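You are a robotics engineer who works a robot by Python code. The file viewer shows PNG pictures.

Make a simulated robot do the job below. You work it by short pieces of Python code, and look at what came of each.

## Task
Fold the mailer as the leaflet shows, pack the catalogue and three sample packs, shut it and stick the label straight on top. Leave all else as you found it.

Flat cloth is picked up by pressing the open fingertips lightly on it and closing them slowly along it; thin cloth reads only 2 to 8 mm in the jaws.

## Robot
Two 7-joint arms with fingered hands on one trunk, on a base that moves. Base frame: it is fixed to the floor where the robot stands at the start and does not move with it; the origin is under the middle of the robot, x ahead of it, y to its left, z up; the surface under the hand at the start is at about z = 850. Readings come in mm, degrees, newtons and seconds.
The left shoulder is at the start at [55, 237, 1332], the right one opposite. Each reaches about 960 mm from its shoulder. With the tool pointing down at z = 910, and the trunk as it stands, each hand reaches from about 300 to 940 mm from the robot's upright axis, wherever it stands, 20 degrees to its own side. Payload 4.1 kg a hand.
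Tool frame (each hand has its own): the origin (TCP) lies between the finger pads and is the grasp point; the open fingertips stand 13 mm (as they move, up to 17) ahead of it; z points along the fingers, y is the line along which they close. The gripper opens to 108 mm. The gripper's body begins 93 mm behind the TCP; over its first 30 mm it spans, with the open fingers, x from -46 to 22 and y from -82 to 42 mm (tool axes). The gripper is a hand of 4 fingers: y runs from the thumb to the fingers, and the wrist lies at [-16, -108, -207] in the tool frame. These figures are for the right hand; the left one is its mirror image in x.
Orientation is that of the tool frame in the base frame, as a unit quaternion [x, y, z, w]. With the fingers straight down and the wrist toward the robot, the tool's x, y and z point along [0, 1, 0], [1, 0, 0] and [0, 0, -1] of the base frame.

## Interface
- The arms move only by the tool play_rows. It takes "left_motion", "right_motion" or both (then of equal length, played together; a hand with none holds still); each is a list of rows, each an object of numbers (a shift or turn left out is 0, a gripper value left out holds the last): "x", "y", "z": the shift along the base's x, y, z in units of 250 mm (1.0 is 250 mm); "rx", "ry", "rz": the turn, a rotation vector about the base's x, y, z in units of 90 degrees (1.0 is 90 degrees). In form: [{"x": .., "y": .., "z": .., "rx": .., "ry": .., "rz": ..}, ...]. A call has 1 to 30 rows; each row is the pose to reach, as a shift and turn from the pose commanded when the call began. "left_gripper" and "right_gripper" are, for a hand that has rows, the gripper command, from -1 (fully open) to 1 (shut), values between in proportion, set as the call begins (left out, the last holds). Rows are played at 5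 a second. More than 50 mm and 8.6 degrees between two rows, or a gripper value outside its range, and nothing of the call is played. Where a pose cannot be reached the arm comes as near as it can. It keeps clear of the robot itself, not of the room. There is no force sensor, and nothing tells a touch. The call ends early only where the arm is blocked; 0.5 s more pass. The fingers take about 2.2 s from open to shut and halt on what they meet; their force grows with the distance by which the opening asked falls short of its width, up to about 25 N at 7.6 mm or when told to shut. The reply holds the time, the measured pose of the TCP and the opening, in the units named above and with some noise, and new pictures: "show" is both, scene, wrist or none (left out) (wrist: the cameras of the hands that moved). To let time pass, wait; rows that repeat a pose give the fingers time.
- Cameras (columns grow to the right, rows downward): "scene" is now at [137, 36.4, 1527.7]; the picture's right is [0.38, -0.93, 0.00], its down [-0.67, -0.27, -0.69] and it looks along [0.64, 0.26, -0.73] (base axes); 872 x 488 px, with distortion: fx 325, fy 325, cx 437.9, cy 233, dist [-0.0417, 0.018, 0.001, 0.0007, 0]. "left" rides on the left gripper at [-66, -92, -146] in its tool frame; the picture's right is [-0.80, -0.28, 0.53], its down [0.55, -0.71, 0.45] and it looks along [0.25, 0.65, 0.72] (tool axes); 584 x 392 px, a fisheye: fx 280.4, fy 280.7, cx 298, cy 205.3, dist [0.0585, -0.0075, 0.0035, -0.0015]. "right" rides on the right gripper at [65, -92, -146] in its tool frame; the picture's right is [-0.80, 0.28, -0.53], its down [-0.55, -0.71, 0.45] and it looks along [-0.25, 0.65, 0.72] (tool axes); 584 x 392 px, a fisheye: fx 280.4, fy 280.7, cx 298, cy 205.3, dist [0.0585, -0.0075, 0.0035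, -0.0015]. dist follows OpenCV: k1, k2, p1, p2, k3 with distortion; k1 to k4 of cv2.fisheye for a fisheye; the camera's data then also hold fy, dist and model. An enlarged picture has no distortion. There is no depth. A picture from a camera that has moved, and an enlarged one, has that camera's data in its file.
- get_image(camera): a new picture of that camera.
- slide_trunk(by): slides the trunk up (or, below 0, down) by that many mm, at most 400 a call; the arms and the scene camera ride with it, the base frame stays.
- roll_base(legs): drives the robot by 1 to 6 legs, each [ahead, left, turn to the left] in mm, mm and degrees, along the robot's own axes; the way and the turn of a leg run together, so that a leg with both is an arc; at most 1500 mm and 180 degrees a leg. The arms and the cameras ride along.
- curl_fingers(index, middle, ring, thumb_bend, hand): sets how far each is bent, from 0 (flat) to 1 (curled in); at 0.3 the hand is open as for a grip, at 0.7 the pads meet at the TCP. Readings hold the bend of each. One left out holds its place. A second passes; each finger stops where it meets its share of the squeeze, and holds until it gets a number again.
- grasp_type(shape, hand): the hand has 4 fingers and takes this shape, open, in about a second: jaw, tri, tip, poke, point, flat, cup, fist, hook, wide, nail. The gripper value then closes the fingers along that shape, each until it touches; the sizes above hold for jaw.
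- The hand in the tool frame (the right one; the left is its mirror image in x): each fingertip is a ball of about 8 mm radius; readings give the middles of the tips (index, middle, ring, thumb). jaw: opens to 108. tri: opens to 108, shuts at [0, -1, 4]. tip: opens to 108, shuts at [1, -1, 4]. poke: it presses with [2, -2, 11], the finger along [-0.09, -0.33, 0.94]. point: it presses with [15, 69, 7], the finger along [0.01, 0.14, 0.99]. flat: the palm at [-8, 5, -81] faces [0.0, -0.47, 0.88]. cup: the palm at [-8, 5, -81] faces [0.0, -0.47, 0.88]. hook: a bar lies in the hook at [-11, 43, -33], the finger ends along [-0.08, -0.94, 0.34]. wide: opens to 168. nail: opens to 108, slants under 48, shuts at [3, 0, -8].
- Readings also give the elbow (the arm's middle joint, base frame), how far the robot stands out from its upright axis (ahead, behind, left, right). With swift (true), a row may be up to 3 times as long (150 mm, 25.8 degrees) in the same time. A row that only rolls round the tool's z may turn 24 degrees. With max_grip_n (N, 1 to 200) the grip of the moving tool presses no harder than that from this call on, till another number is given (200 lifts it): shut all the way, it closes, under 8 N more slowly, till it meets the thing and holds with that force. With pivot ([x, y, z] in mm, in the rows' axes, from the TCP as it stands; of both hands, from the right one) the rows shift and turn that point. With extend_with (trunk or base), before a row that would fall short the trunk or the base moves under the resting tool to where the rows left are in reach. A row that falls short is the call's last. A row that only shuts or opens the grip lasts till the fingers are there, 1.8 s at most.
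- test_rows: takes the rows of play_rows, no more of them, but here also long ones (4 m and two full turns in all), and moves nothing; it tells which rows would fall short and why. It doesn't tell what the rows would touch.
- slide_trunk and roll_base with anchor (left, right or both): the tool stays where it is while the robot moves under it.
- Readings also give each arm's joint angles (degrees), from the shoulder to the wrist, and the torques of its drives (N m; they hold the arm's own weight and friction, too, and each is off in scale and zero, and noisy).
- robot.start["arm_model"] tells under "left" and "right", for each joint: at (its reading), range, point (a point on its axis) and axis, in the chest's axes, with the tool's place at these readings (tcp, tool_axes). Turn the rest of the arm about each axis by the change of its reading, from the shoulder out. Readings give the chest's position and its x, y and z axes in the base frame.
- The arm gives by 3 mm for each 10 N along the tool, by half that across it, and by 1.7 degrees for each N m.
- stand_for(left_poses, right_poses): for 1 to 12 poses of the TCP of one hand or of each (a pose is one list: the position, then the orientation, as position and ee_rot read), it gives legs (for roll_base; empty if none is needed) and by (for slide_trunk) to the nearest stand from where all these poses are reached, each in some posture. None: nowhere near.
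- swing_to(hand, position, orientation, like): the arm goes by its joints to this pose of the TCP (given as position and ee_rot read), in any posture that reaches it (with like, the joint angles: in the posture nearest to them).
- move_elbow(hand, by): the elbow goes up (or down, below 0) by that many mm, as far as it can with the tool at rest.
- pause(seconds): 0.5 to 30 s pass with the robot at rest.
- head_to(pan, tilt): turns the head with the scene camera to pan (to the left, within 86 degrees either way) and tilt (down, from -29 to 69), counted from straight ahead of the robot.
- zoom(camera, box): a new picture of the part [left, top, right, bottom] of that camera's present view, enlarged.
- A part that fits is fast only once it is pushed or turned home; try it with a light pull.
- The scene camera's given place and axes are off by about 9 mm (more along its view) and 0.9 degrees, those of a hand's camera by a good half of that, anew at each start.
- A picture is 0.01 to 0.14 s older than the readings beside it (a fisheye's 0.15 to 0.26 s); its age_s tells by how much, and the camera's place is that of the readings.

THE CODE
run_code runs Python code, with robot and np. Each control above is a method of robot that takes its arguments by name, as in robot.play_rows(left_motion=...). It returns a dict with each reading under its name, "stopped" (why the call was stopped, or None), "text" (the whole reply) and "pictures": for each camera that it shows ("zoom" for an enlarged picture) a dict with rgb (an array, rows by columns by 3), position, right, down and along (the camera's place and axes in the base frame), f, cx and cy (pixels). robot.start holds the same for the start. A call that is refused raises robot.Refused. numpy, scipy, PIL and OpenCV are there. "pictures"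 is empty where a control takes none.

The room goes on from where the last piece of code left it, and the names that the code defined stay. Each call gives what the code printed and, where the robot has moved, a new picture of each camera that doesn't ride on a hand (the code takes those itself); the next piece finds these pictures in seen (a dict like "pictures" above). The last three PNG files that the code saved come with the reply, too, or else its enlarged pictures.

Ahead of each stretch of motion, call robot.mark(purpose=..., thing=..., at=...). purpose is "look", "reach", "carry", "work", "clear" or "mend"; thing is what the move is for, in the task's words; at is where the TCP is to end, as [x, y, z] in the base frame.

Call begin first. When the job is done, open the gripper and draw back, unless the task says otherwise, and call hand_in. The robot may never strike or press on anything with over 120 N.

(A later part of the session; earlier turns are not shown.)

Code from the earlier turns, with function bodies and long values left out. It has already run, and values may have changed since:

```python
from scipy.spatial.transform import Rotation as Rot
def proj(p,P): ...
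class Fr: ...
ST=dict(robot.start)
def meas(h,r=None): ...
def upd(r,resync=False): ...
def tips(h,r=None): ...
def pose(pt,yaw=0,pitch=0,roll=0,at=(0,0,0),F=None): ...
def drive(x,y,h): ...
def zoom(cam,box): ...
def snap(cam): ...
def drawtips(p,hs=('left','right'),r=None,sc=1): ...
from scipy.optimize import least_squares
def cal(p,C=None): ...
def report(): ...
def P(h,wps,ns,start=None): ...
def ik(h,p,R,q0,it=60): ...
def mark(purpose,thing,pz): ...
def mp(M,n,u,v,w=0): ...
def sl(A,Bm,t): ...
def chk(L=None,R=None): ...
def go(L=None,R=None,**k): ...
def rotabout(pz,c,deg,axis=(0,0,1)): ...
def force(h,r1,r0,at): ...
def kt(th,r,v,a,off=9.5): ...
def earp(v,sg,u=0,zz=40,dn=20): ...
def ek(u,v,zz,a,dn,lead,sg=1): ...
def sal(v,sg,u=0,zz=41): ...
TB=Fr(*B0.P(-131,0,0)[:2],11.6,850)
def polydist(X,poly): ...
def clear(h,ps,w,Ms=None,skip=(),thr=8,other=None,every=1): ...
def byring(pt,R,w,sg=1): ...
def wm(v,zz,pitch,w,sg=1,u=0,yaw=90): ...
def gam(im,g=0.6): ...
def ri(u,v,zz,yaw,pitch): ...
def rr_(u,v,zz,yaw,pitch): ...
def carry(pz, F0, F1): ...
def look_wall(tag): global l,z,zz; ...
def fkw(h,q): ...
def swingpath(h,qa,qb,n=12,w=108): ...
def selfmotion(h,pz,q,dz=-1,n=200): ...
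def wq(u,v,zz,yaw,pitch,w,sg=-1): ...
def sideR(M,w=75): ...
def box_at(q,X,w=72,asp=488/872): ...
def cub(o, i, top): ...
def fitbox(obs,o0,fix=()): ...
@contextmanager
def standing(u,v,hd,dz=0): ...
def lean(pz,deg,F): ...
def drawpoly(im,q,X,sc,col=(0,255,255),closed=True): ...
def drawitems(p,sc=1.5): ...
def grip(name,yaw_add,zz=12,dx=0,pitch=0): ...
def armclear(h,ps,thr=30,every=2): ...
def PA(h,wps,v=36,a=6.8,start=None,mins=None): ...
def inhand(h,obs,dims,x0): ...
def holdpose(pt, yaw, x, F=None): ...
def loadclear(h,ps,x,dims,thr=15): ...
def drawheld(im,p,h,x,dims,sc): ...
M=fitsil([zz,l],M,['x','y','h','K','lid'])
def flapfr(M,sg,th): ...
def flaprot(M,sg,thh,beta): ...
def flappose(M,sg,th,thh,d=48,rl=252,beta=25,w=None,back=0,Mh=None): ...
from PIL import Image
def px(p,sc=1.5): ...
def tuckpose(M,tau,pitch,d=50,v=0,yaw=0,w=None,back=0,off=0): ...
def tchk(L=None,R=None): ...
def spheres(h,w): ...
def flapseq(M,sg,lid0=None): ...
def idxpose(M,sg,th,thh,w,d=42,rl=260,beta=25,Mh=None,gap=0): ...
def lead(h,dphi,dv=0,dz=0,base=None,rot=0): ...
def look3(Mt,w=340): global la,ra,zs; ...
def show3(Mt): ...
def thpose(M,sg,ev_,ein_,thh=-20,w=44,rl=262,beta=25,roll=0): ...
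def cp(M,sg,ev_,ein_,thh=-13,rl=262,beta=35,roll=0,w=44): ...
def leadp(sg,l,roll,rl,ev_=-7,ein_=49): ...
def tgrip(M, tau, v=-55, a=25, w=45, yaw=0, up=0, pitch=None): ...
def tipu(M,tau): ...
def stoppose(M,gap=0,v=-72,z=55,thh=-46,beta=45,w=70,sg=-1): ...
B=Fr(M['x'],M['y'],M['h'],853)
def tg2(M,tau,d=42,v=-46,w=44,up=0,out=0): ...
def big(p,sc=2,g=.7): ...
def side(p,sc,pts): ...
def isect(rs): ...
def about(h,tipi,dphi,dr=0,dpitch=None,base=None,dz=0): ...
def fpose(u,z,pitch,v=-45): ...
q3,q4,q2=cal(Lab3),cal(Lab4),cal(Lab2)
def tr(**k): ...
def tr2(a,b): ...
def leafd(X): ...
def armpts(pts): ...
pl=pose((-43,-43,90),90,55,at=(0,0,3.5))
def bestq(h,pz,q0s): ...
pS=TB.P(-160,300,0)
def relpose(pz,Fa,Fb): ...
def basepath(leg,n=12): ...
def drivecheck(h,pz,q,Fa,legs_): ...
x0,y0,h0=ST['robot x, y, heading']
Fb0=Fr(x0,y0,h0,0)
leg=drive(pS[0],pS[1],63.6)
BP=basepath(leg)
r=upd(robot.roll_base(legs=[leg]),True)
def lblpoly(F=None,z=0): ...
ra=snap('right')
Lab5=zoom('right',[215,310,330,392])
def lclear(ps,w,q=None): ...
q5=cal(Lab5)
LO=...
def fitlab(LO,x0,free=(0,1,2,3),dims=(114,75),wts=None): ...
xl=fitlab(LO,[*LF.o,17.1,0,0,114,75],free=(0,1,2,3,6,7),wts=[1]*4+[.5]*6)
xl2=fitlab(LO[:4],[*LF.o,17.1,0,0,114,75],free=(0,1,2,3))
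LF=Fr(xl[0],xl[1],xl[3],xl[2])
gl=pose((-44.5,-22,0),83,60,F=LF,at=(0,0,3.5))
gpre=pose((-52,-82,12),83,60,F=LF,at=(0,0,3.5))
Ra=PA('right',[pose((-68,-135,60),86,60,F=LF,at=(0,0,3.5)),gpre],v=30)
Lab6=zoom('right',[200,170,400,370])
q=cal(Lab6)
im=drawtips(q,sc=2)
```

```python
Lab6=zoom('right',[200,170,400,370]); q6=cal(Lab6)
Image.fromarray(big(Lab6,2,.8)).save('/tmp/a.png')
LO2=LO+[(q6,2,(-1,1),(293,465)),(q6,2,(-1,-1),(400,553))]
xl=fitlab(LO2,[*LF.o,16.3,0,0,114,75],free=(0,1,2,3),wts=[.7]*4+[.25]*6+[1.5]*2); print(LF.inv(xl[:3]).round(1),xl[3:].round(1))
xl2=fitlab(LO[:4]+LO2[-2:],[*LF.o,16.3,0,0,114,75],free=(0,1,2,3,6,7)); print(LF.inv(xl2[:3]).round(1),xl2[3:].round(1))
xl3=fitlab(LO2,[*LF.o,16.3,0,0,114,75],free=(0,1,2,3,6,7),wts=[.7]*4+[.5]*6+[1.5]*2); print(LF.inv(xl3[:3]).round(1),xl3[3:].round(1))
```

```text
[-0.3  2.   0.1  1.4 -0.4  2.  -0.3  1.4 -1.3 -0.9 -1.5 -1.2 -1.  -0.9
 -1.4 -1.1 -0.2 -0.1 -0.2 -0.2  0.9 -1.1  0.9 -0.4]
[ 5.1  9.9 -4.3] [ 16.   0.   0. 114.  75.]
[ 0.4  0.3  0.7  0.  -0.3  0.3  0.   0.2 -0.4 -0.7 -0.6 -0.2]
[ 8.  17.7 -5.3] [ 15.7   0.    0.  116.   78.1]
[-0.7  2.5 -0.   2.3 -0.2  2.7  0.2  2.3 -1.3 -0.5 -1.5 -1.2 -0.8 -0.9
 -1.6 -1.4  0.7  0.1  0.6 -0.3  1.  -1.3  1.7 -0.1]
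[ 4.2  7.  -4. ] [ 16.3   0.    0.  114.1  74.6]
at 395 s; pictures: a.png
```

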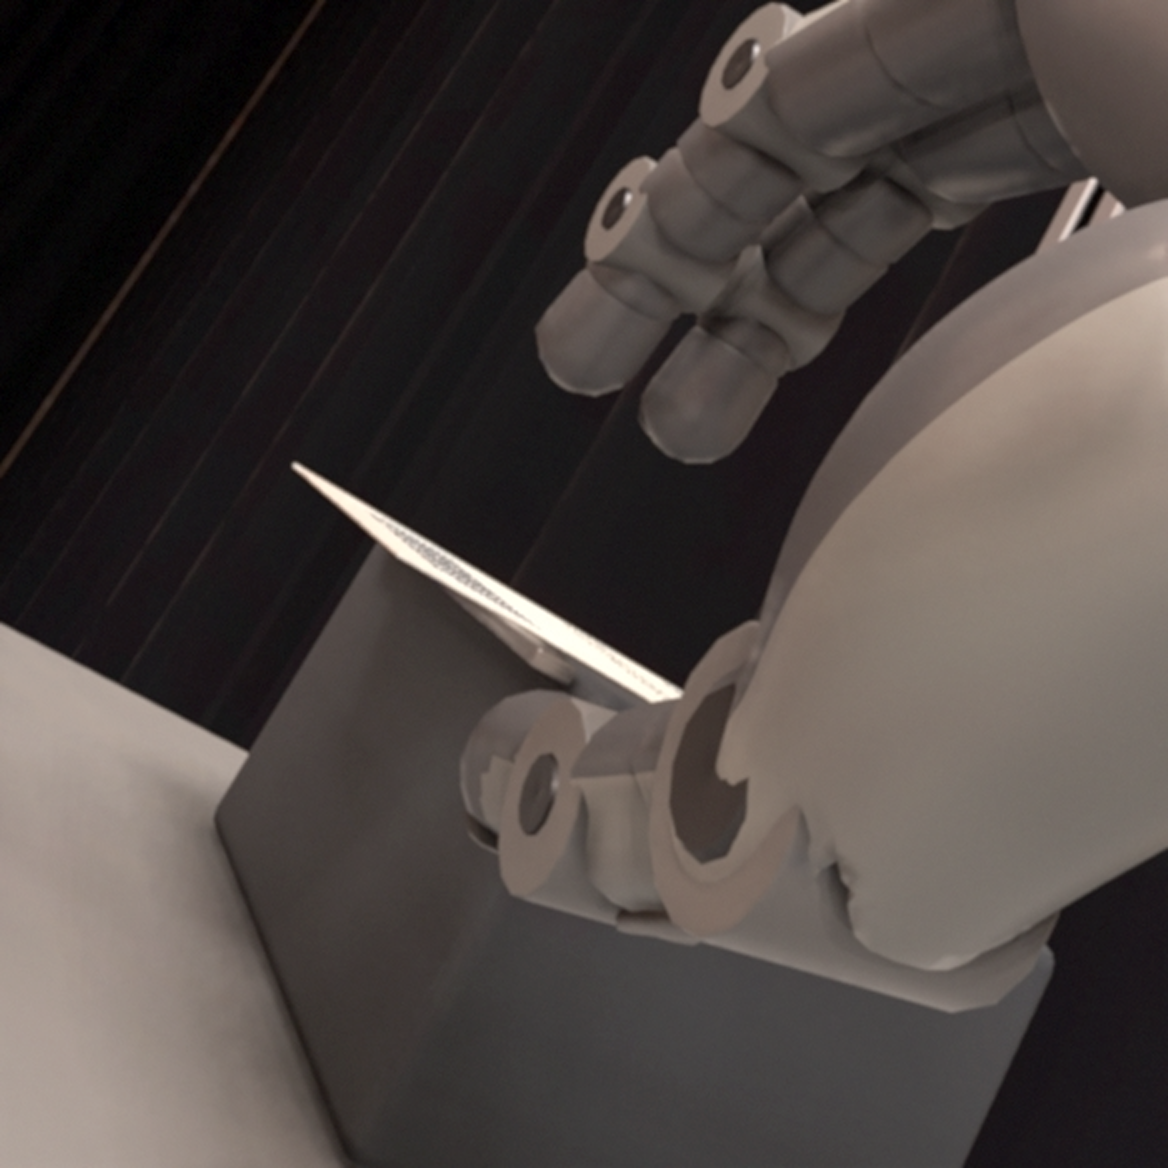

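```python
LF=Fr(xl[0],xl[1],xl[3],xl[2])
gl=pose((-44,-18,0),83,60,F=LF,at=(0,0,3.5))
Rb=P('right',[pose((-47,-50,1),83,60,F=LF,at=(0,0,3.5)),gl],[3,3])
for l_ in lclear(Rb[2:],30): print(l_)
go(None,Rb,rg=1-2*26/108)
print(LF.inv(tips('right')).round(1))
Lab7=zoom('right',[200,150,400,350]); q7=cal(Lab7); im=drawtips(q7,sc=2); drawpoly(im,q7,lblpoly(),2); Image.fromarray(im).save('/tmp/a.png'); Image.fromarray(big(Lab7,2,.7)).save('/tmp/b.png')
```

```text
leaf arm+129 strut cam+45 disp thT+15 peel midT+14 table wrist+32 q [ 18.  42. -39.  73.  21.  32.  25.] 0.000
leaf arm+122 strut cam+46 disp thT+13 peel thT+12 table wrist+32 q [ 20.  41. -40.  71.  21.  32.  25.] 0.000
leaf arm+116 strut cam+48 disp thI+11 peel thI+10 table wrist+31 q [ 21.  40. -41.  70.  21.  32.  25.] 0.000
leaf arm+112 strut cam+50 disp thI+10 peel thI+7 table wrist+31 q [ 22.  39. -41.  69.  21.  32.  25.] 0.000
right 6 [17.8  0.1]
every row is in reach
t 397.9
left tcpB [-399.4  792.2  132.8] errB [ 0.1 -1.3  0.5] ang 0.2 w 43.9 q [9.5, 75.3, -69.5, 132.5, -53.1, -58.8, 111.9] elbB [-857.  689.  352.]
   tipsB [[-375.6, 806.9, 146.4], [-389.3, 819.6, 146.2], [-447.2, 778.5, 176.6], [-417.6, 776.3, 112.8]] bend [0.53, 0.53, 0.95, 0.54]
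right tcpB [207.8 739.1  72.3] errB [-0.9 -1.6 -1.5] ang 0.1 w 28.0 q [21.2, 39.4, -40.4, 69.6, 21.0, 32.2, 25.0] elbB [ 94. 218. 199.]
   tipsB [[197.6, 752.5, 88.2], [216.1, 753.9, 88.4], [237.6, 685.1, 94.8], [209.5, 731.2, 52.5]] bend [0.61, 0.6, 0.95, 0.6]
[[-53.3  -7.4  16.1]
 [-34.9  -9.2  16.4]
 [-25.2 -80.6  22.7]
 [-45.1 -30.5 -19.5]]
at 398 s; pictures: scene, a.png, b.png
```

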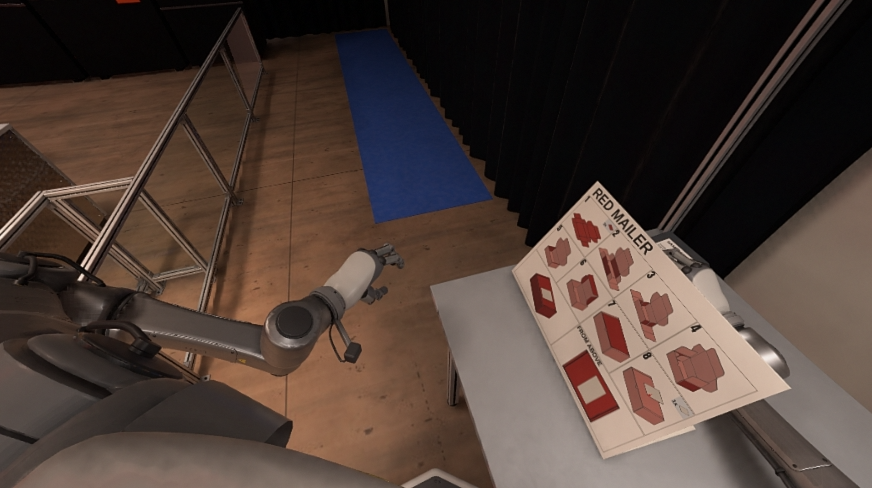

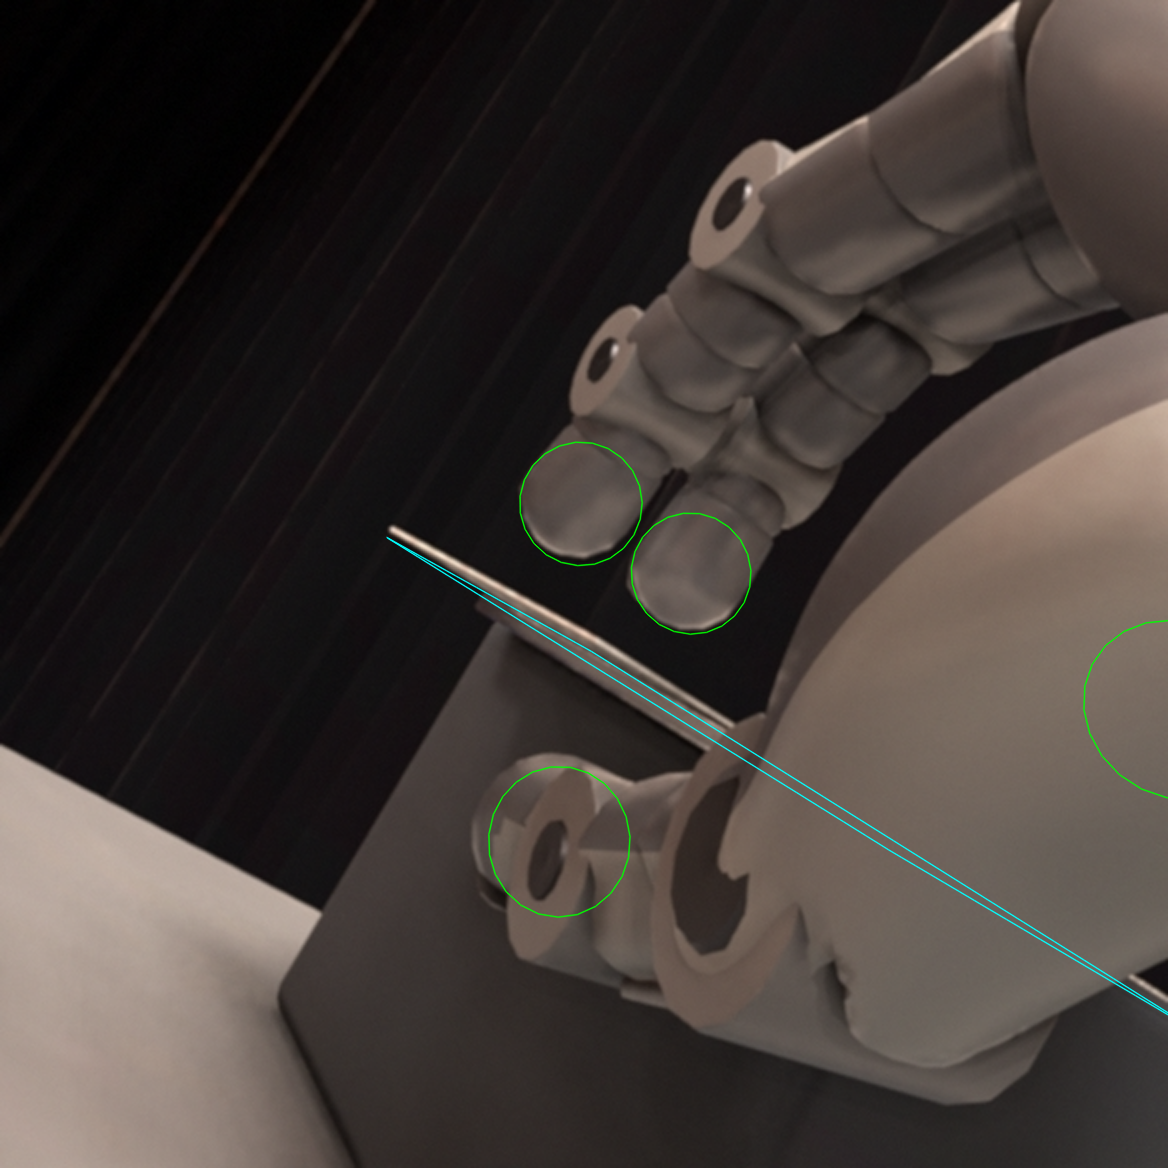

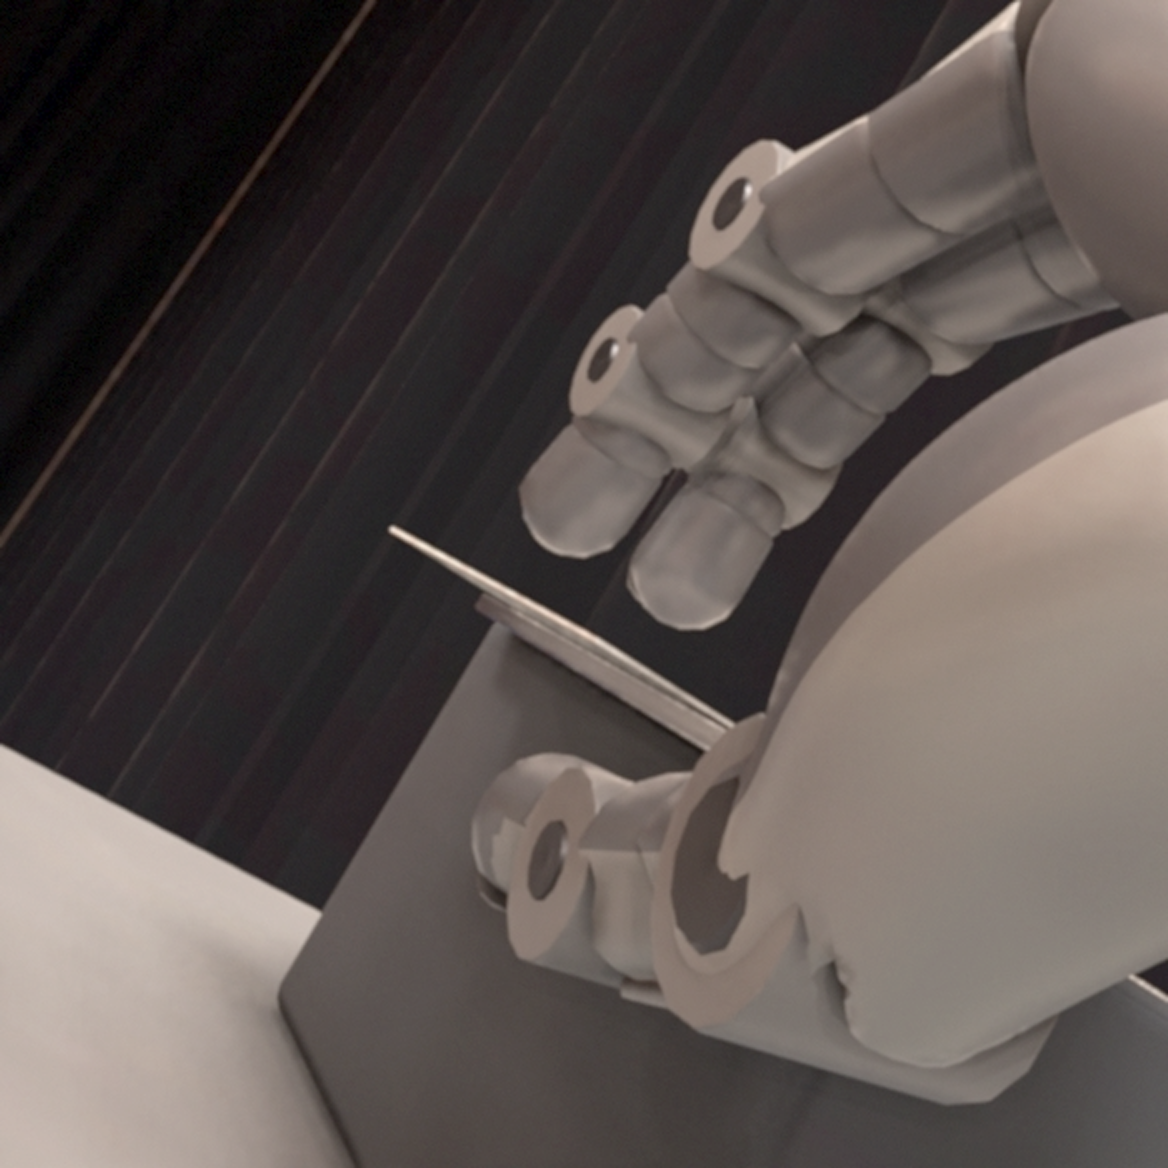

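```python
s=cal(snap('scene')); z8=zoom('scene',box_at(s,LF.P(0,0,0),110)); q8=cal(z8); im=drawtips(q8,sc=1.5); drawpoly(im,q8,lblpoly(),1.5); Image.fromarray(im).save('/tmp/a.png')
```

```text
at 398 s; pictures: a.png
```

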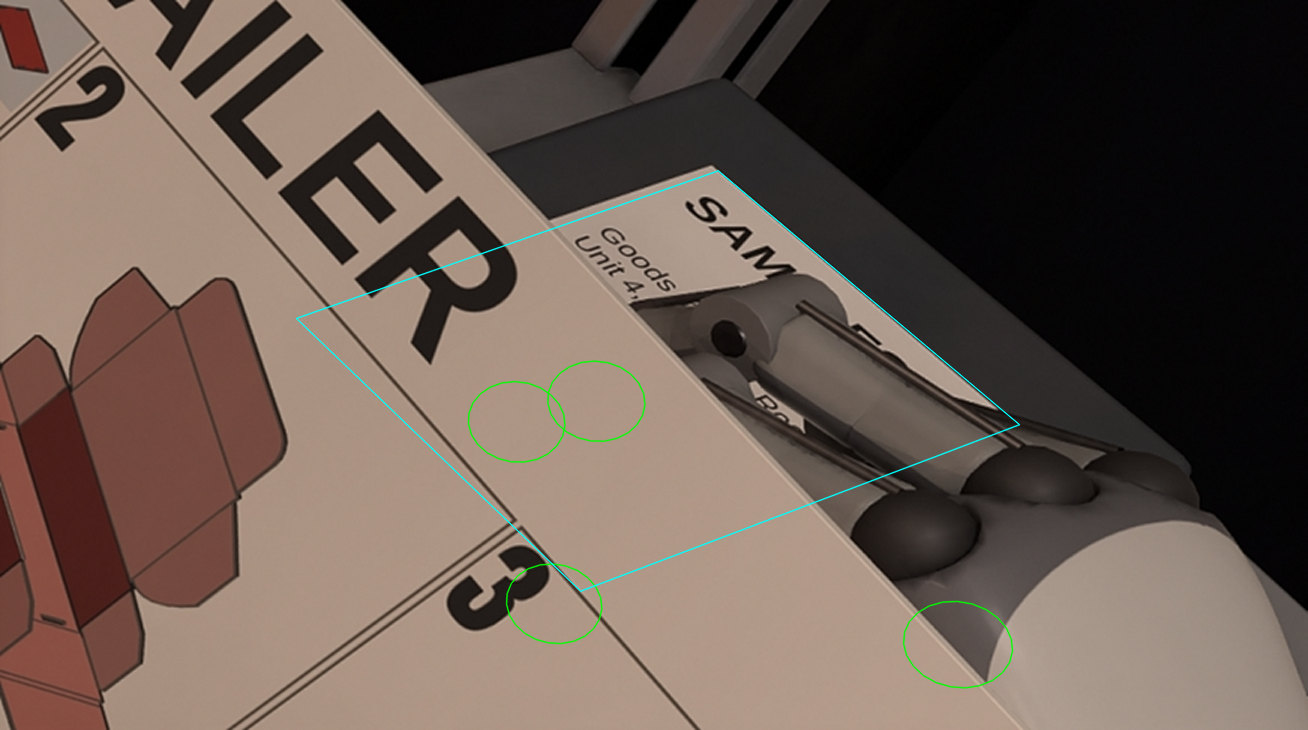

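```python
gl=pose((-43,-17,3),83,60,F=LF,at=(0,0,3.5))
go(None,[gl]*5,rg=1,max_grip_n=8)
print(LF.inv(tips('right')).round(1),ST['right_fingertips'])
Lab7=zoom('right',[200,150,400,350]); q7=cal(Lab7); im=drawtips(q7,sc=2); drawpoly(im,q7,lblpoly(z=1.5),2); Image.fromarray(im).save('/tmp/a.png')
z8=zoom('scene',box_at(s,LF.P(0,0,0),110)); q8=cal(z8); im=drawtips(q8,sc=1.5); drawpoly(im,q8,lblpoly(z=1.5),1.5); Image.fromarray(im).save('/tmp/b.png')
```

```text
right 5 [3.3 0. ]
every row is in reach
t 399.4
left tcpB [-399.4  792.1  132.8] errB [ 0.  -1.4  0.5] ang 0.2 w 43.9 q [9.5, 75.3, -69.5, 132.5, -53.1, -58.8, 111.9] elbB [-857.  689.  352.]
   tipsB [[-375.6, 806.8, 146.4], [-389.3, 819.5, 146.2], [-447.2, 778.4, 176.6], [-417.6, 776.2, 112.8]] bend [0.53, 0.53, 0.95, 0.54]
right tcpB [209.7 741.3  76.2] errB [ 0.2 -0.5 -0.6] ang 0.1 w 3.6 q [21.5, 39.6, -40.4, 69.7, 21.0, 31.9, 25.3] elbB [ 96. 220. 202.]
   tipsB [[200.1, 747.5, 79.6], [218.4, 748.7, 80.3], [239.6, 687.3, 98.7], [210.4, 738.0, 63.5]] bend [0.7, 0.7, 0.95, 0.67]
[[-51.7 -12.8   7.5]
 [-33.5 -14.7   8.3]
 [-22.9 -78.8  26.6]
 [-43.2 -23.9  -8.6]] [[9.3, 6.3, 4.1], [-9.0, 7.1, 4.0], [-27.3, -8.3, -59.1], [-0.5, -12.7, 3.5]]
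at 399 s; pictures: scene, a.png, b.png
```

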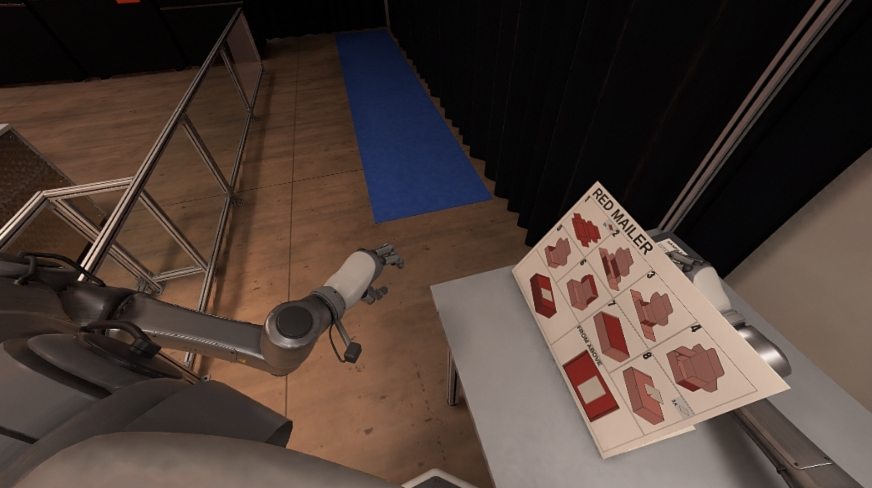

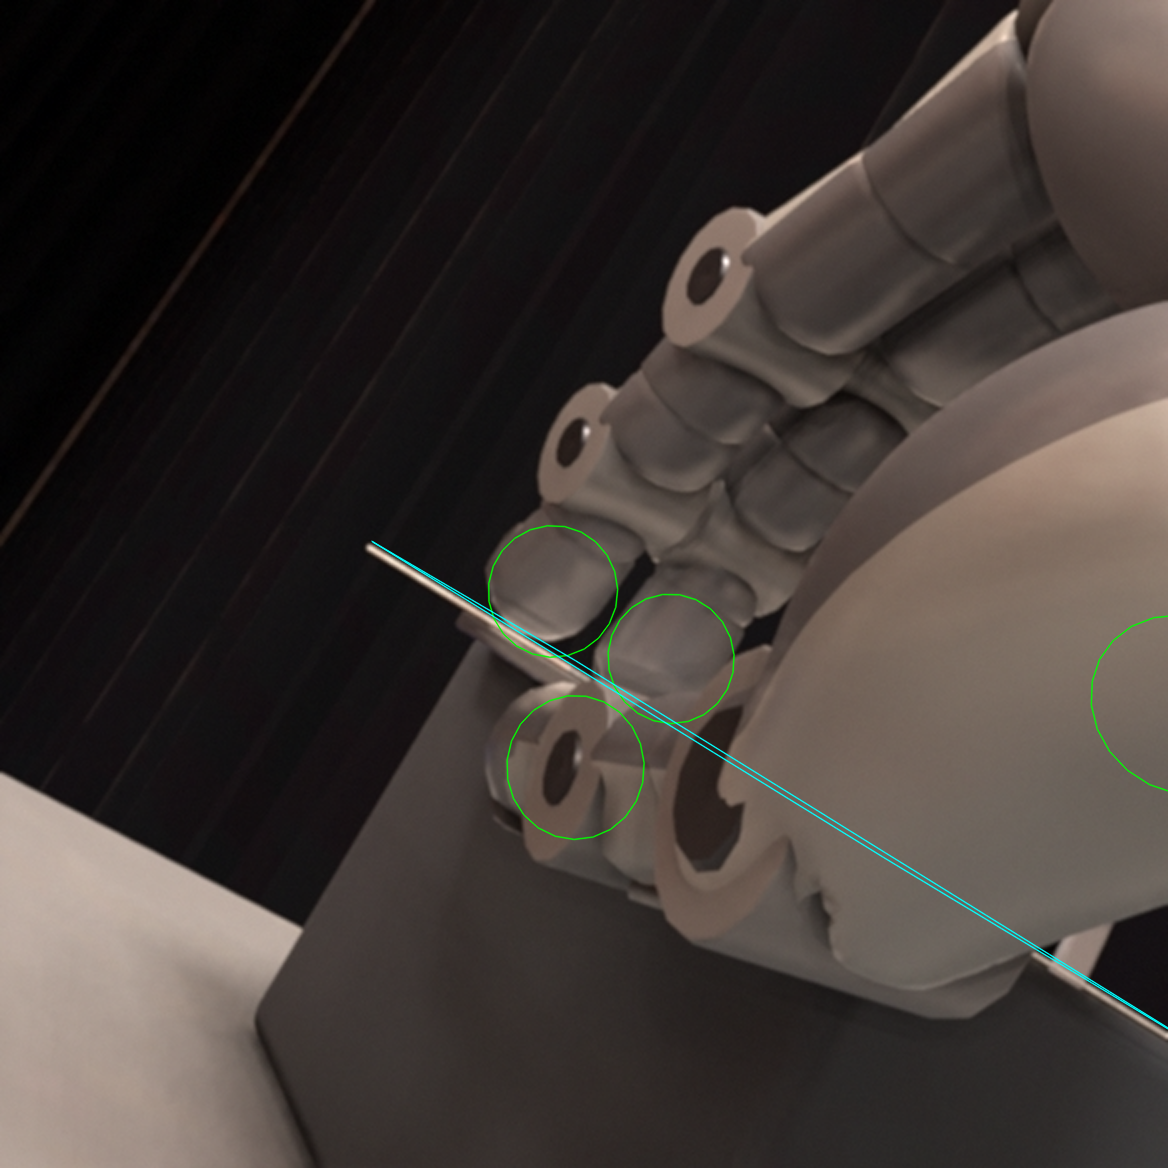

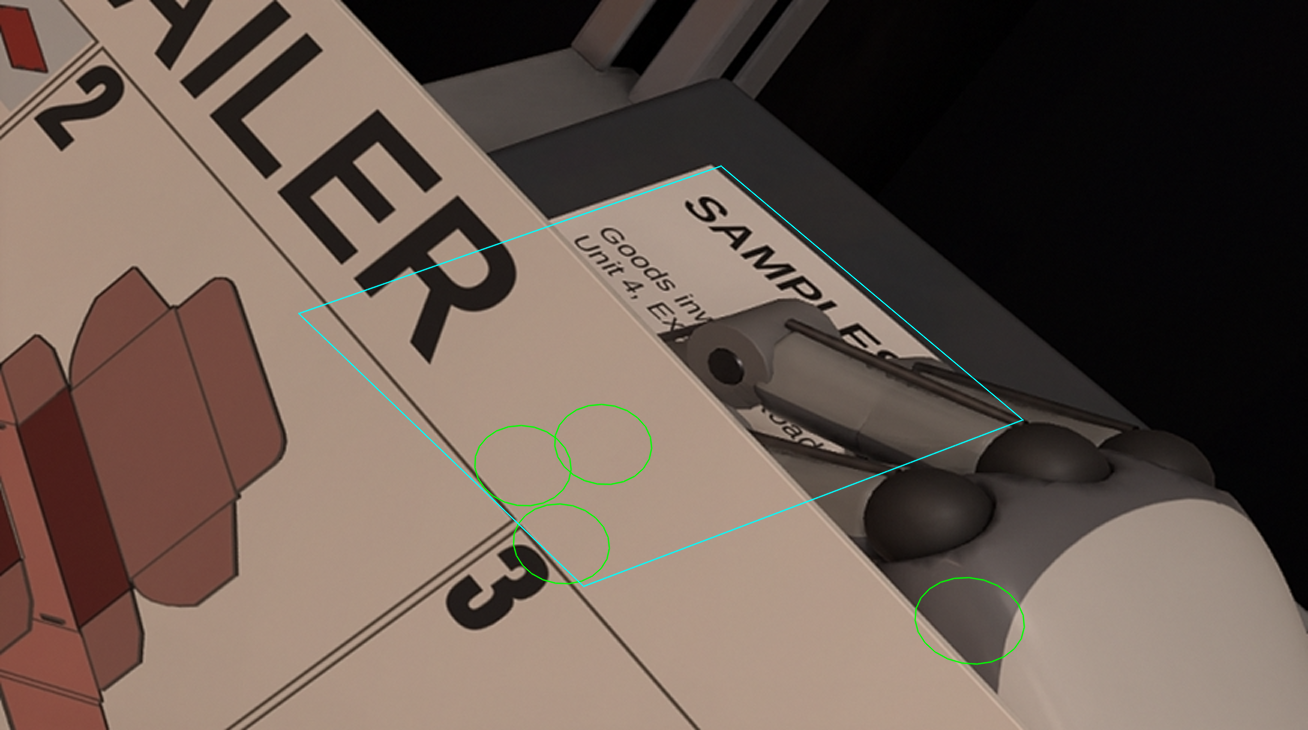

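```python
r_0=dict(ST)
w_=[pose((-53,-17,5),83,60,F=LF,at=(0,0,3.5)),pose((-60,-19,16),84,60,F=LF,at=(0,0,3.5))]
mark('carry','label',pl)
Rc=P('right',w_,[4,3]); print(lclear(Rc[-1:],1))
go(None,Rc); print(LF.inv(tips('right')).round(1),ST['right_fingertips'],force('right',ST,r_0,(0,0,4)))
Lab7=zoom('right',[200,150,400,350]); q7=cal(Lab7); im=drawtips(q7,sc=2); drawpoly(im,q7,lblpoly(z=1.5),2); Image.fromarray(im).save('/tmp/a.png')
z8=zoom('scene',box_at(s,LF.P(0,0,0),110)); q8=cal(z8); im=drawtips(q8,sc=1.5); drawpoly(im,q8,lblpoly(z=1.5),1.5); Image.fromarray(im).save('/tmp/b.png')
```

```text
['leaf arm+108 strut cam+43 disp thI+27 peel thI+19 table wrist+47 q [ 20.  40. -39.  75.  20.  29.  25.] 0.000']
right 7 [5.6 0.5]
every row is in reach
t 401.3
left tcpB [-399.5  792.2  132.8] errB [-0.  -1.3  0.5] ang 0.2 w 43.9 q [9.5, 75.3, -69.5, 132.5, -53.1, -58.8, 111.9] elbB [-857.  689.  352.]
   tipsB [[-375.7, 806.9, 146.4], [-389.4, 819.6, 146.2], [-447.3, 778.5, 176.6], [-417.7, 776.3, 112.8]] bend [0.53, 0.53, 0.95, 0.54]
right tcpB [193.7 737.7  89.2] errB [ 0.6  0.7 -0.6] ang 0.1 w 2.3 q [19.8, 40.6, -39.2, 75.0, 20.1, 28.8, 25.2] elbB [ 97. 203. 198.]
   tipsB [[184.2, 741.9, 92.1], [203.6, 744.2, 90.5], [225.0, 676.0, 121.9], [193.3, 735.0, 80.2]] bend [0.71, 0.71, 1.0, 0.68]
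[[-68.3 -15.7  20. ]
 [-48.8 -16.7  18.4]
 [-39.2 -87.5  49.9]
 [-60.5 -24.    8.2]] [[9.2, 4.9, 2.7], [-10.3, 4.0, 4.4], [-27.3, -3.5, -71.4], [0.6, -9.1, 2.2]] (array([ 1.1,  2.8, -0.6]), array([-0.6,  0.1, -0.4, -0.3, -0. ,  0.3,  0.1]), array([ 0.3, -0.2, -0.2, -0.5,  0. ,  0.1, -0. ]))
at 401 s; pictures: scene, a.png, b.png
```

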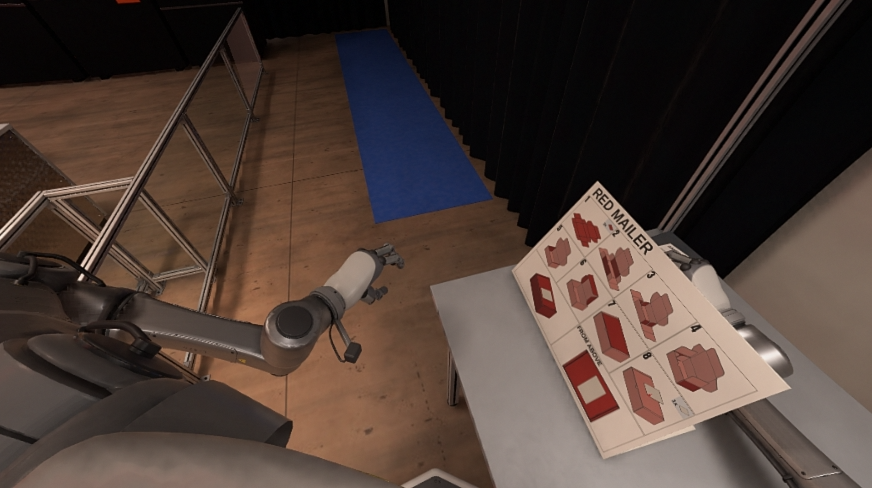

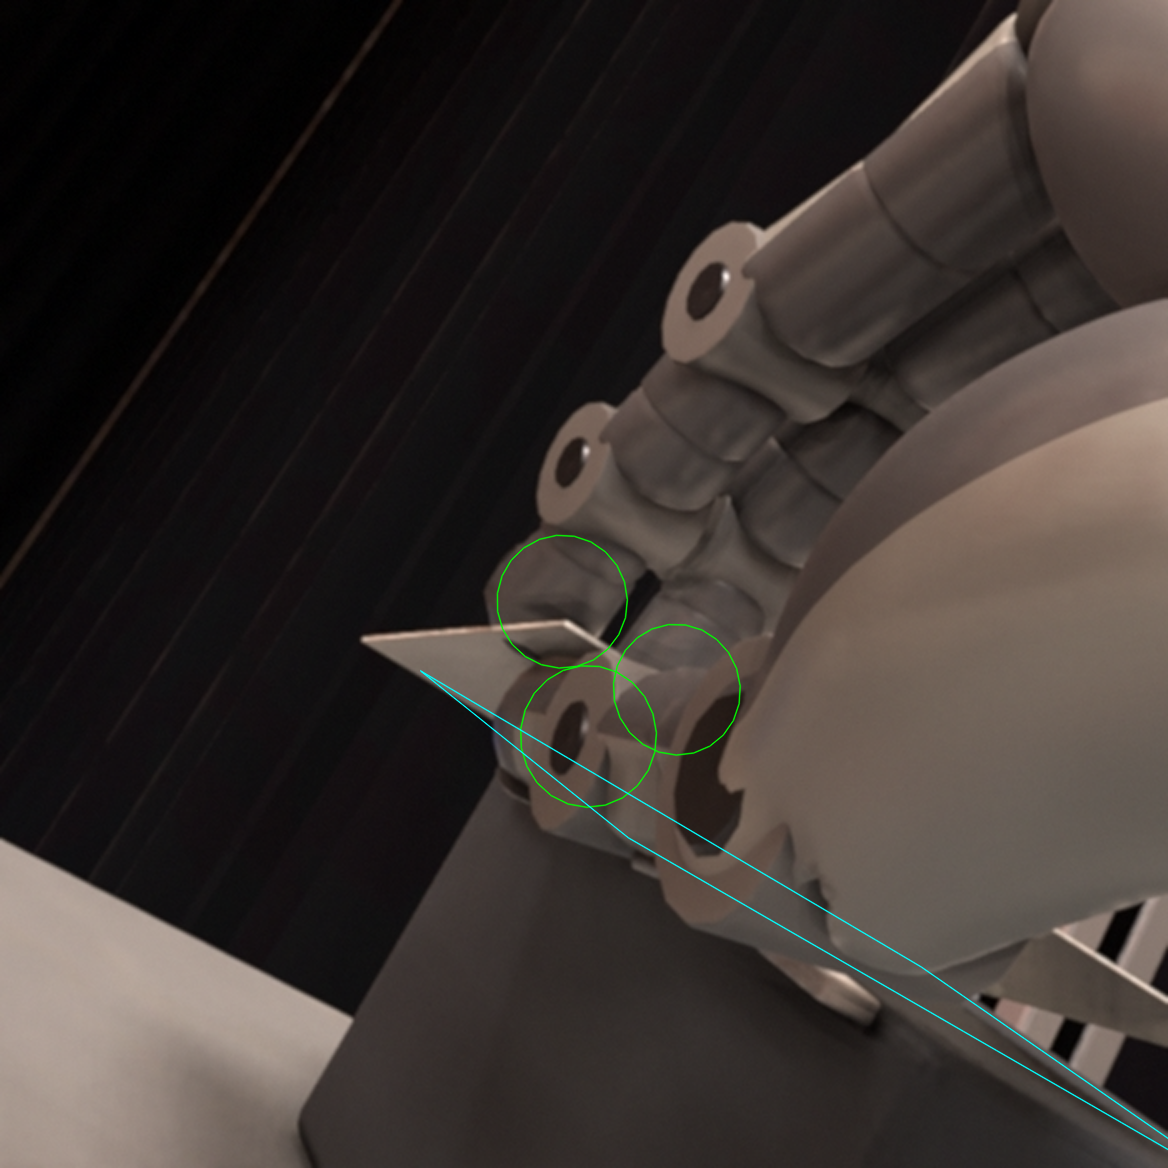

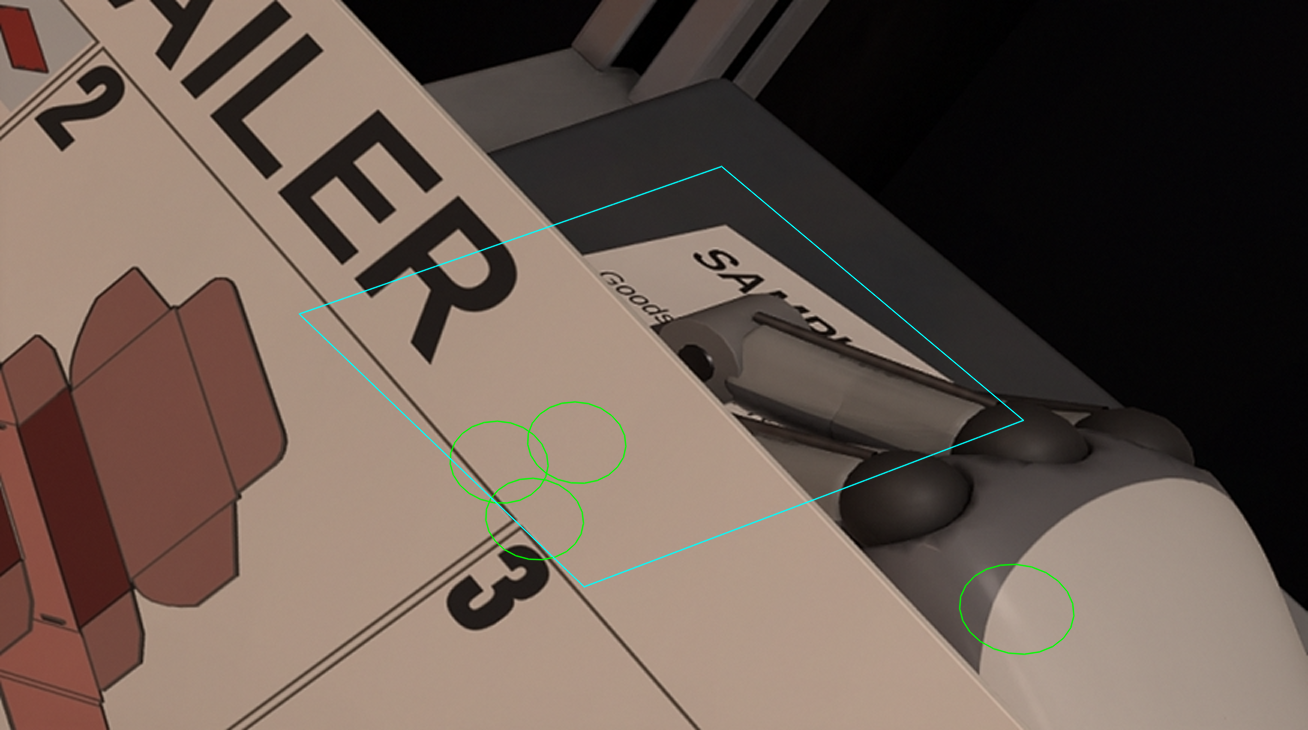

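```python
x0,y0,h0=ST['robot x, y, heading']; Fb0=Fr(x0,y0,h0,0)
cR1=pose((545,-365,1050),45,62,F=Fb0); print(LF.inv(cR1[0]).round(0))
Rd=PA('right',[pose((-62,-30,52),84,60,F=LF,at=(0,0,3.5)),pose((-72,-100,100),88,61,F=LF,at=(0,0,3.5)),cR1],v=30,mins=[4,1,1])
for l_ in lclear(Rd,1)[::2]: print(l_)
go(None,Rd); print(ST['right_fingertips'])
ra=snap('right'); Image.fromarray(drawtips(cal(ra),sc=2)).save('/tmp/a.png')
s=cal(snap('scene')); z8=zoom('scene',box_at(s,meas('right')[0]+LF.R@[35,10,0],240)); Image.fromarray(drawtips(cal(z8),sc=1.5)).save('/tmp/b.png')
```

```text
[-103. -226.  125.]
leaf arm+108 strut cam+45 disp thI+29 peel thI+22 table wrist+53 q [ 20.  41. -39.  76.  20.  28.  26.] 0.000
leaf arm+107 strut cam+49 disp thI+41 peel thI+36 table wrist+72 q [ 19.  43. -37.  80.  20.  25.  26.] 0.000
leaf cam+99 strut cam+59 disp thT+66 peel thT+61 table wrist+98 q [ 17.  46. -36.  86.  20.  23.  28.] 0.000
leaf cam+93 strut cam+93 disp thT+108 peel thT+108 table wrist+127 q [ 11.  55. -34.  93.  20.  27.  32.] 0.000
leaf cam+94 strut cam+134 disp thT+153 peel thT+156 table wrist+138 q [  4.  61. -31.  98.  21.  32.  33.] 0.000
leaf idxP+103 strut idxT+139 disp midT+198 peel midT+202 table wrist+145 q [ -3.  66. -28. 102.  21.  38.  34.] 0.000
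right 12 [33.3  1.7]
every row is in reach
t 404.3
left tcpB [-399.8  793.   133.8] errB [-0.4 -0.6  1.5] ang 0.2 w 43.9 q [9.5, 75.1, -69.6, 132.2, -53.1, -58.7, 111.9] elbB [-858.  691.  353.]
   tipsB [[-376.0, 807.6, 147.4], [-389.7, 820.4, 147.2], [-447.6, 779.2, 177.6], [-418.0, 777.0, 113.8]] bend [0.53, 0.53, 0.95, 0.54]
right tcpB [188.5 525.8 196.1] errB [ 2.8 -2.6 -0.9] ang 0.3 w 0.0 q [-5.8, 67.8, -27.2, 102.4, 22.0, 40.3, 33.0] elbB [118.   9. 315.]
   tipsB [[178.8, 528.1, 197.7], [197.3, 531.8, 196.2], [228.9, 468.5, 226.7], [187.6, 524.1, 186.9]] bend [0.71, 0.71, 1.0, 0.69]
[[9.0, 3.5, 3.0], [-9.8, 1.9, 3.5], [-27.3, -3.5, -71.4], [1.3, -8.8, 3.0]]
at 404 s; pictures: scene, a.png, b.png
```

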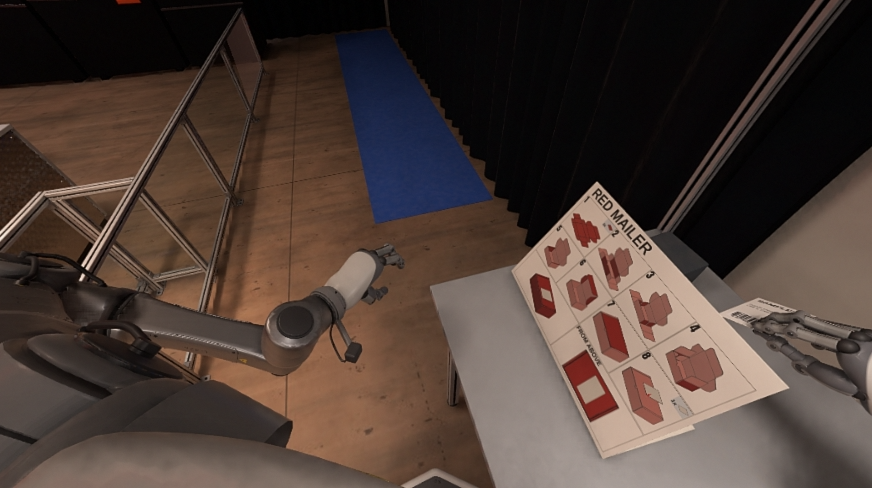

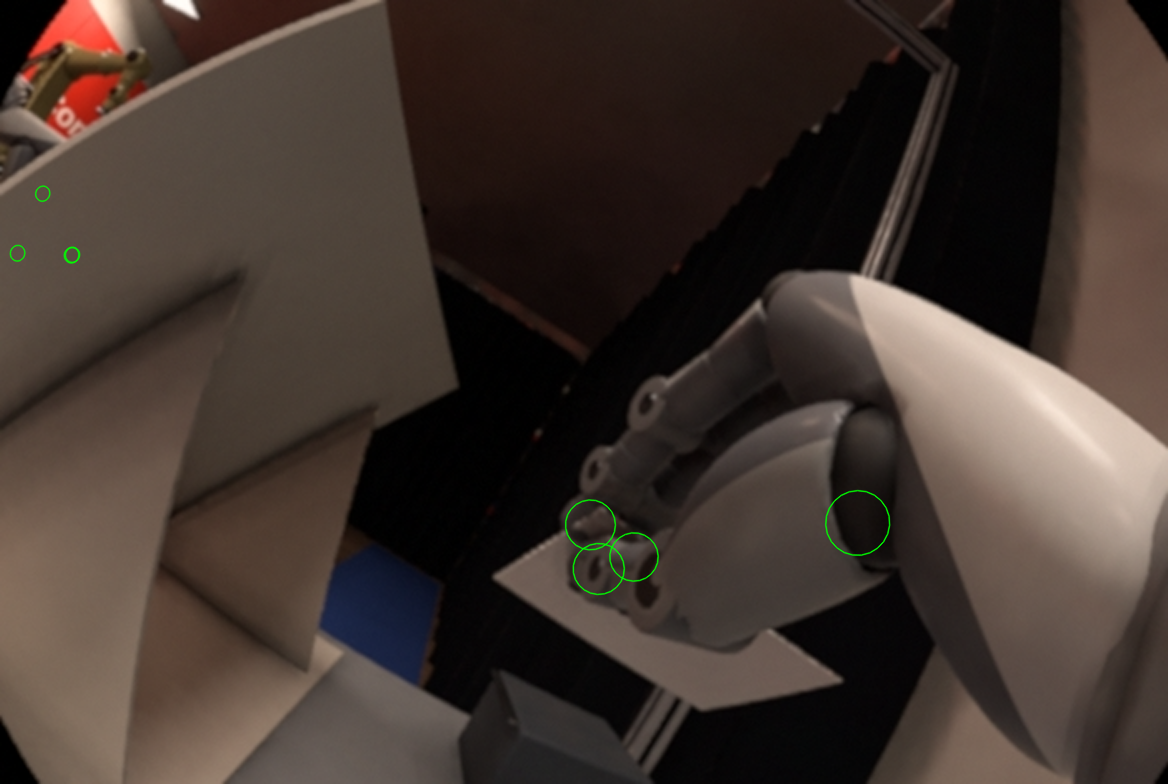

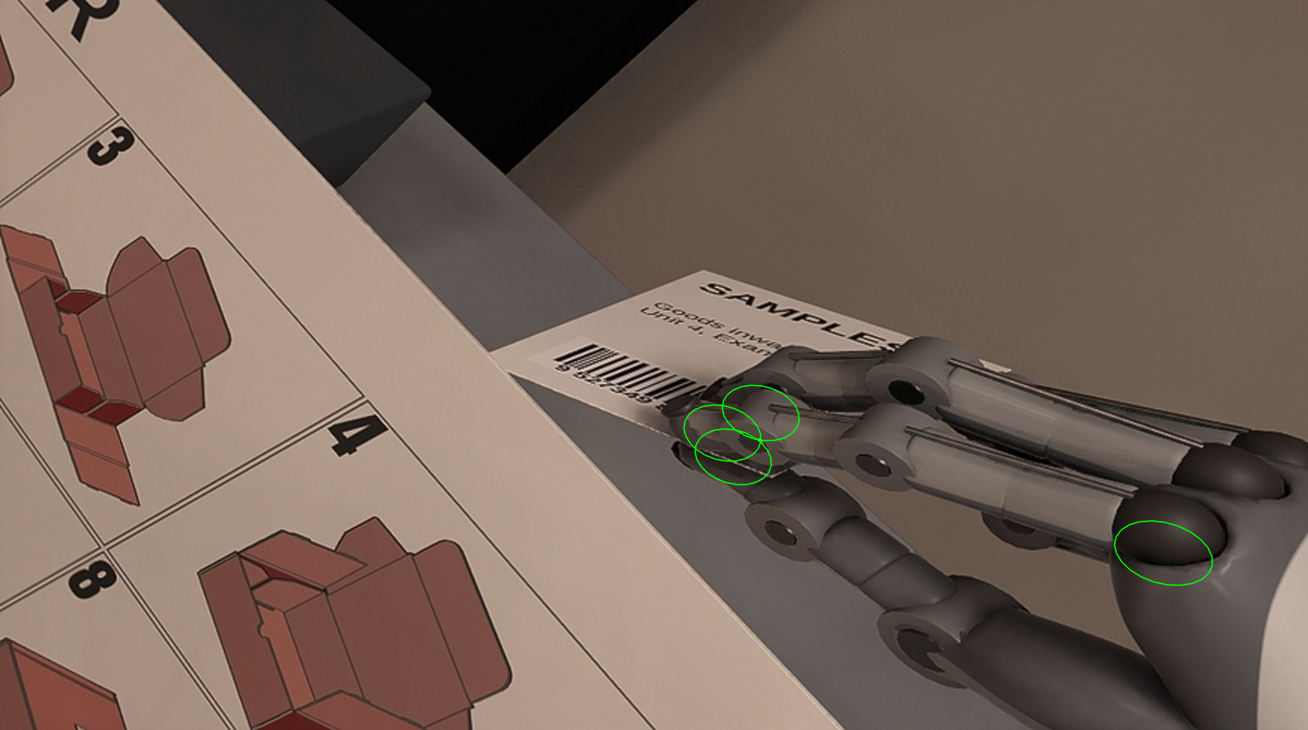

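```python
x0,y0,h0=ST['robot x, y, heading']; Fb0=Fr(x0,y0,h0,0)
pS=TB.P(-325,-10,0); leg=drive(pS[0],pS[1],11.0); BP=basepath(leg); print(np.round(leg,1))
for h in('left','right'): drivecheck(h,meas(h),ST[h+'_joint angles'],Fb0,BP)
mark('carry','label',pl)
r=upd(robot.roll_base(legs=[leg]),True); print(r['stopped'],r['t'],r['robot x, y, heading'],TB.inv(np.array([*r['robot x, y, heading'][:2],850])))
report(); print(ST['right_fingertips'])
s=cal(snap('scene')); zs=zoom('scene',box_at(s,mp(M,'base',0,0,50),220)); Image.fromarray(big(zs,1.5,.8)).save('/tmp/a.png')
zr=zoom('right',[220,180,440,392]); Image.fromarray(big(zr,2,.7)).save('/tmp/b.png')
z8=zoom('scene',box_at(s,meas('right')[0]+B.R@[45,-10,0],200)); Image.fromarray(big(z8,1.5,.8)).save('/tmp/c.png')
```

```text
[-296.6 -209.6  -52.9]
left [ 10.  76. -69. 132. -53. -58. 113.] 0.0 tcp [-92. 822. 137.] wr [-253.  688.  241.] leaf [266, 228, 194, 164, 139, 119, 104, 102, 133, 186] box 128
right [ -5.  68. -27. 102.  22.  40.  33.] 0.0 tcp [469. 502. 199.] wr [514. 272. 201.] leaf [119, 160, 224, 301, 381, 464, 546, 628, 708, 787] box 79
None 407.8 [-55.1, -119.0, 8.8] [-335.85860852    1.69682006    0.        ]
left tcpB [-123.8  240.9  133.2] errB [0. 0. 0.] ang 0.0 w 43.9 q [9.5, 75.1, -69.6, 132.2, -53.1, -58.7, 111.9] elbB [-469.  560.  354.]
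   tipsB [[-98.1, 229.9, 146.8], [-95.6, 248.4, 146.7], [-162.6, 272.2, 177.0], [-147.3, 246.7, 113.2]] bend [0.53, 0.53, 0.95, 0.54]
right tcpB [  -5.4 -393.9  196.2] errB [0. 0. 0.] ang 0.0 w 0.0 q [-5.8, 67.9, -27.2, 102.4, 22.1, 40.4, 33.1] elbB [-469. -634.  315.]
   tipsB [[-9.1, -384.6, 197.9], [4.6, -397.6, 196.2], [-28.8, -459.9, 226.9], [-7.3, -394.1, 187.0]] bend [0.71, 0.71, 1.0, 0.69]
[[9.0, 3.5, 3.0], [-9.8, 1.9, 3.5], [-27.3, -3.5, -71.4], [1.3, -8.8, 3.0]]
at 408 s; pictures: scene, a.png, b.png, c.png
```

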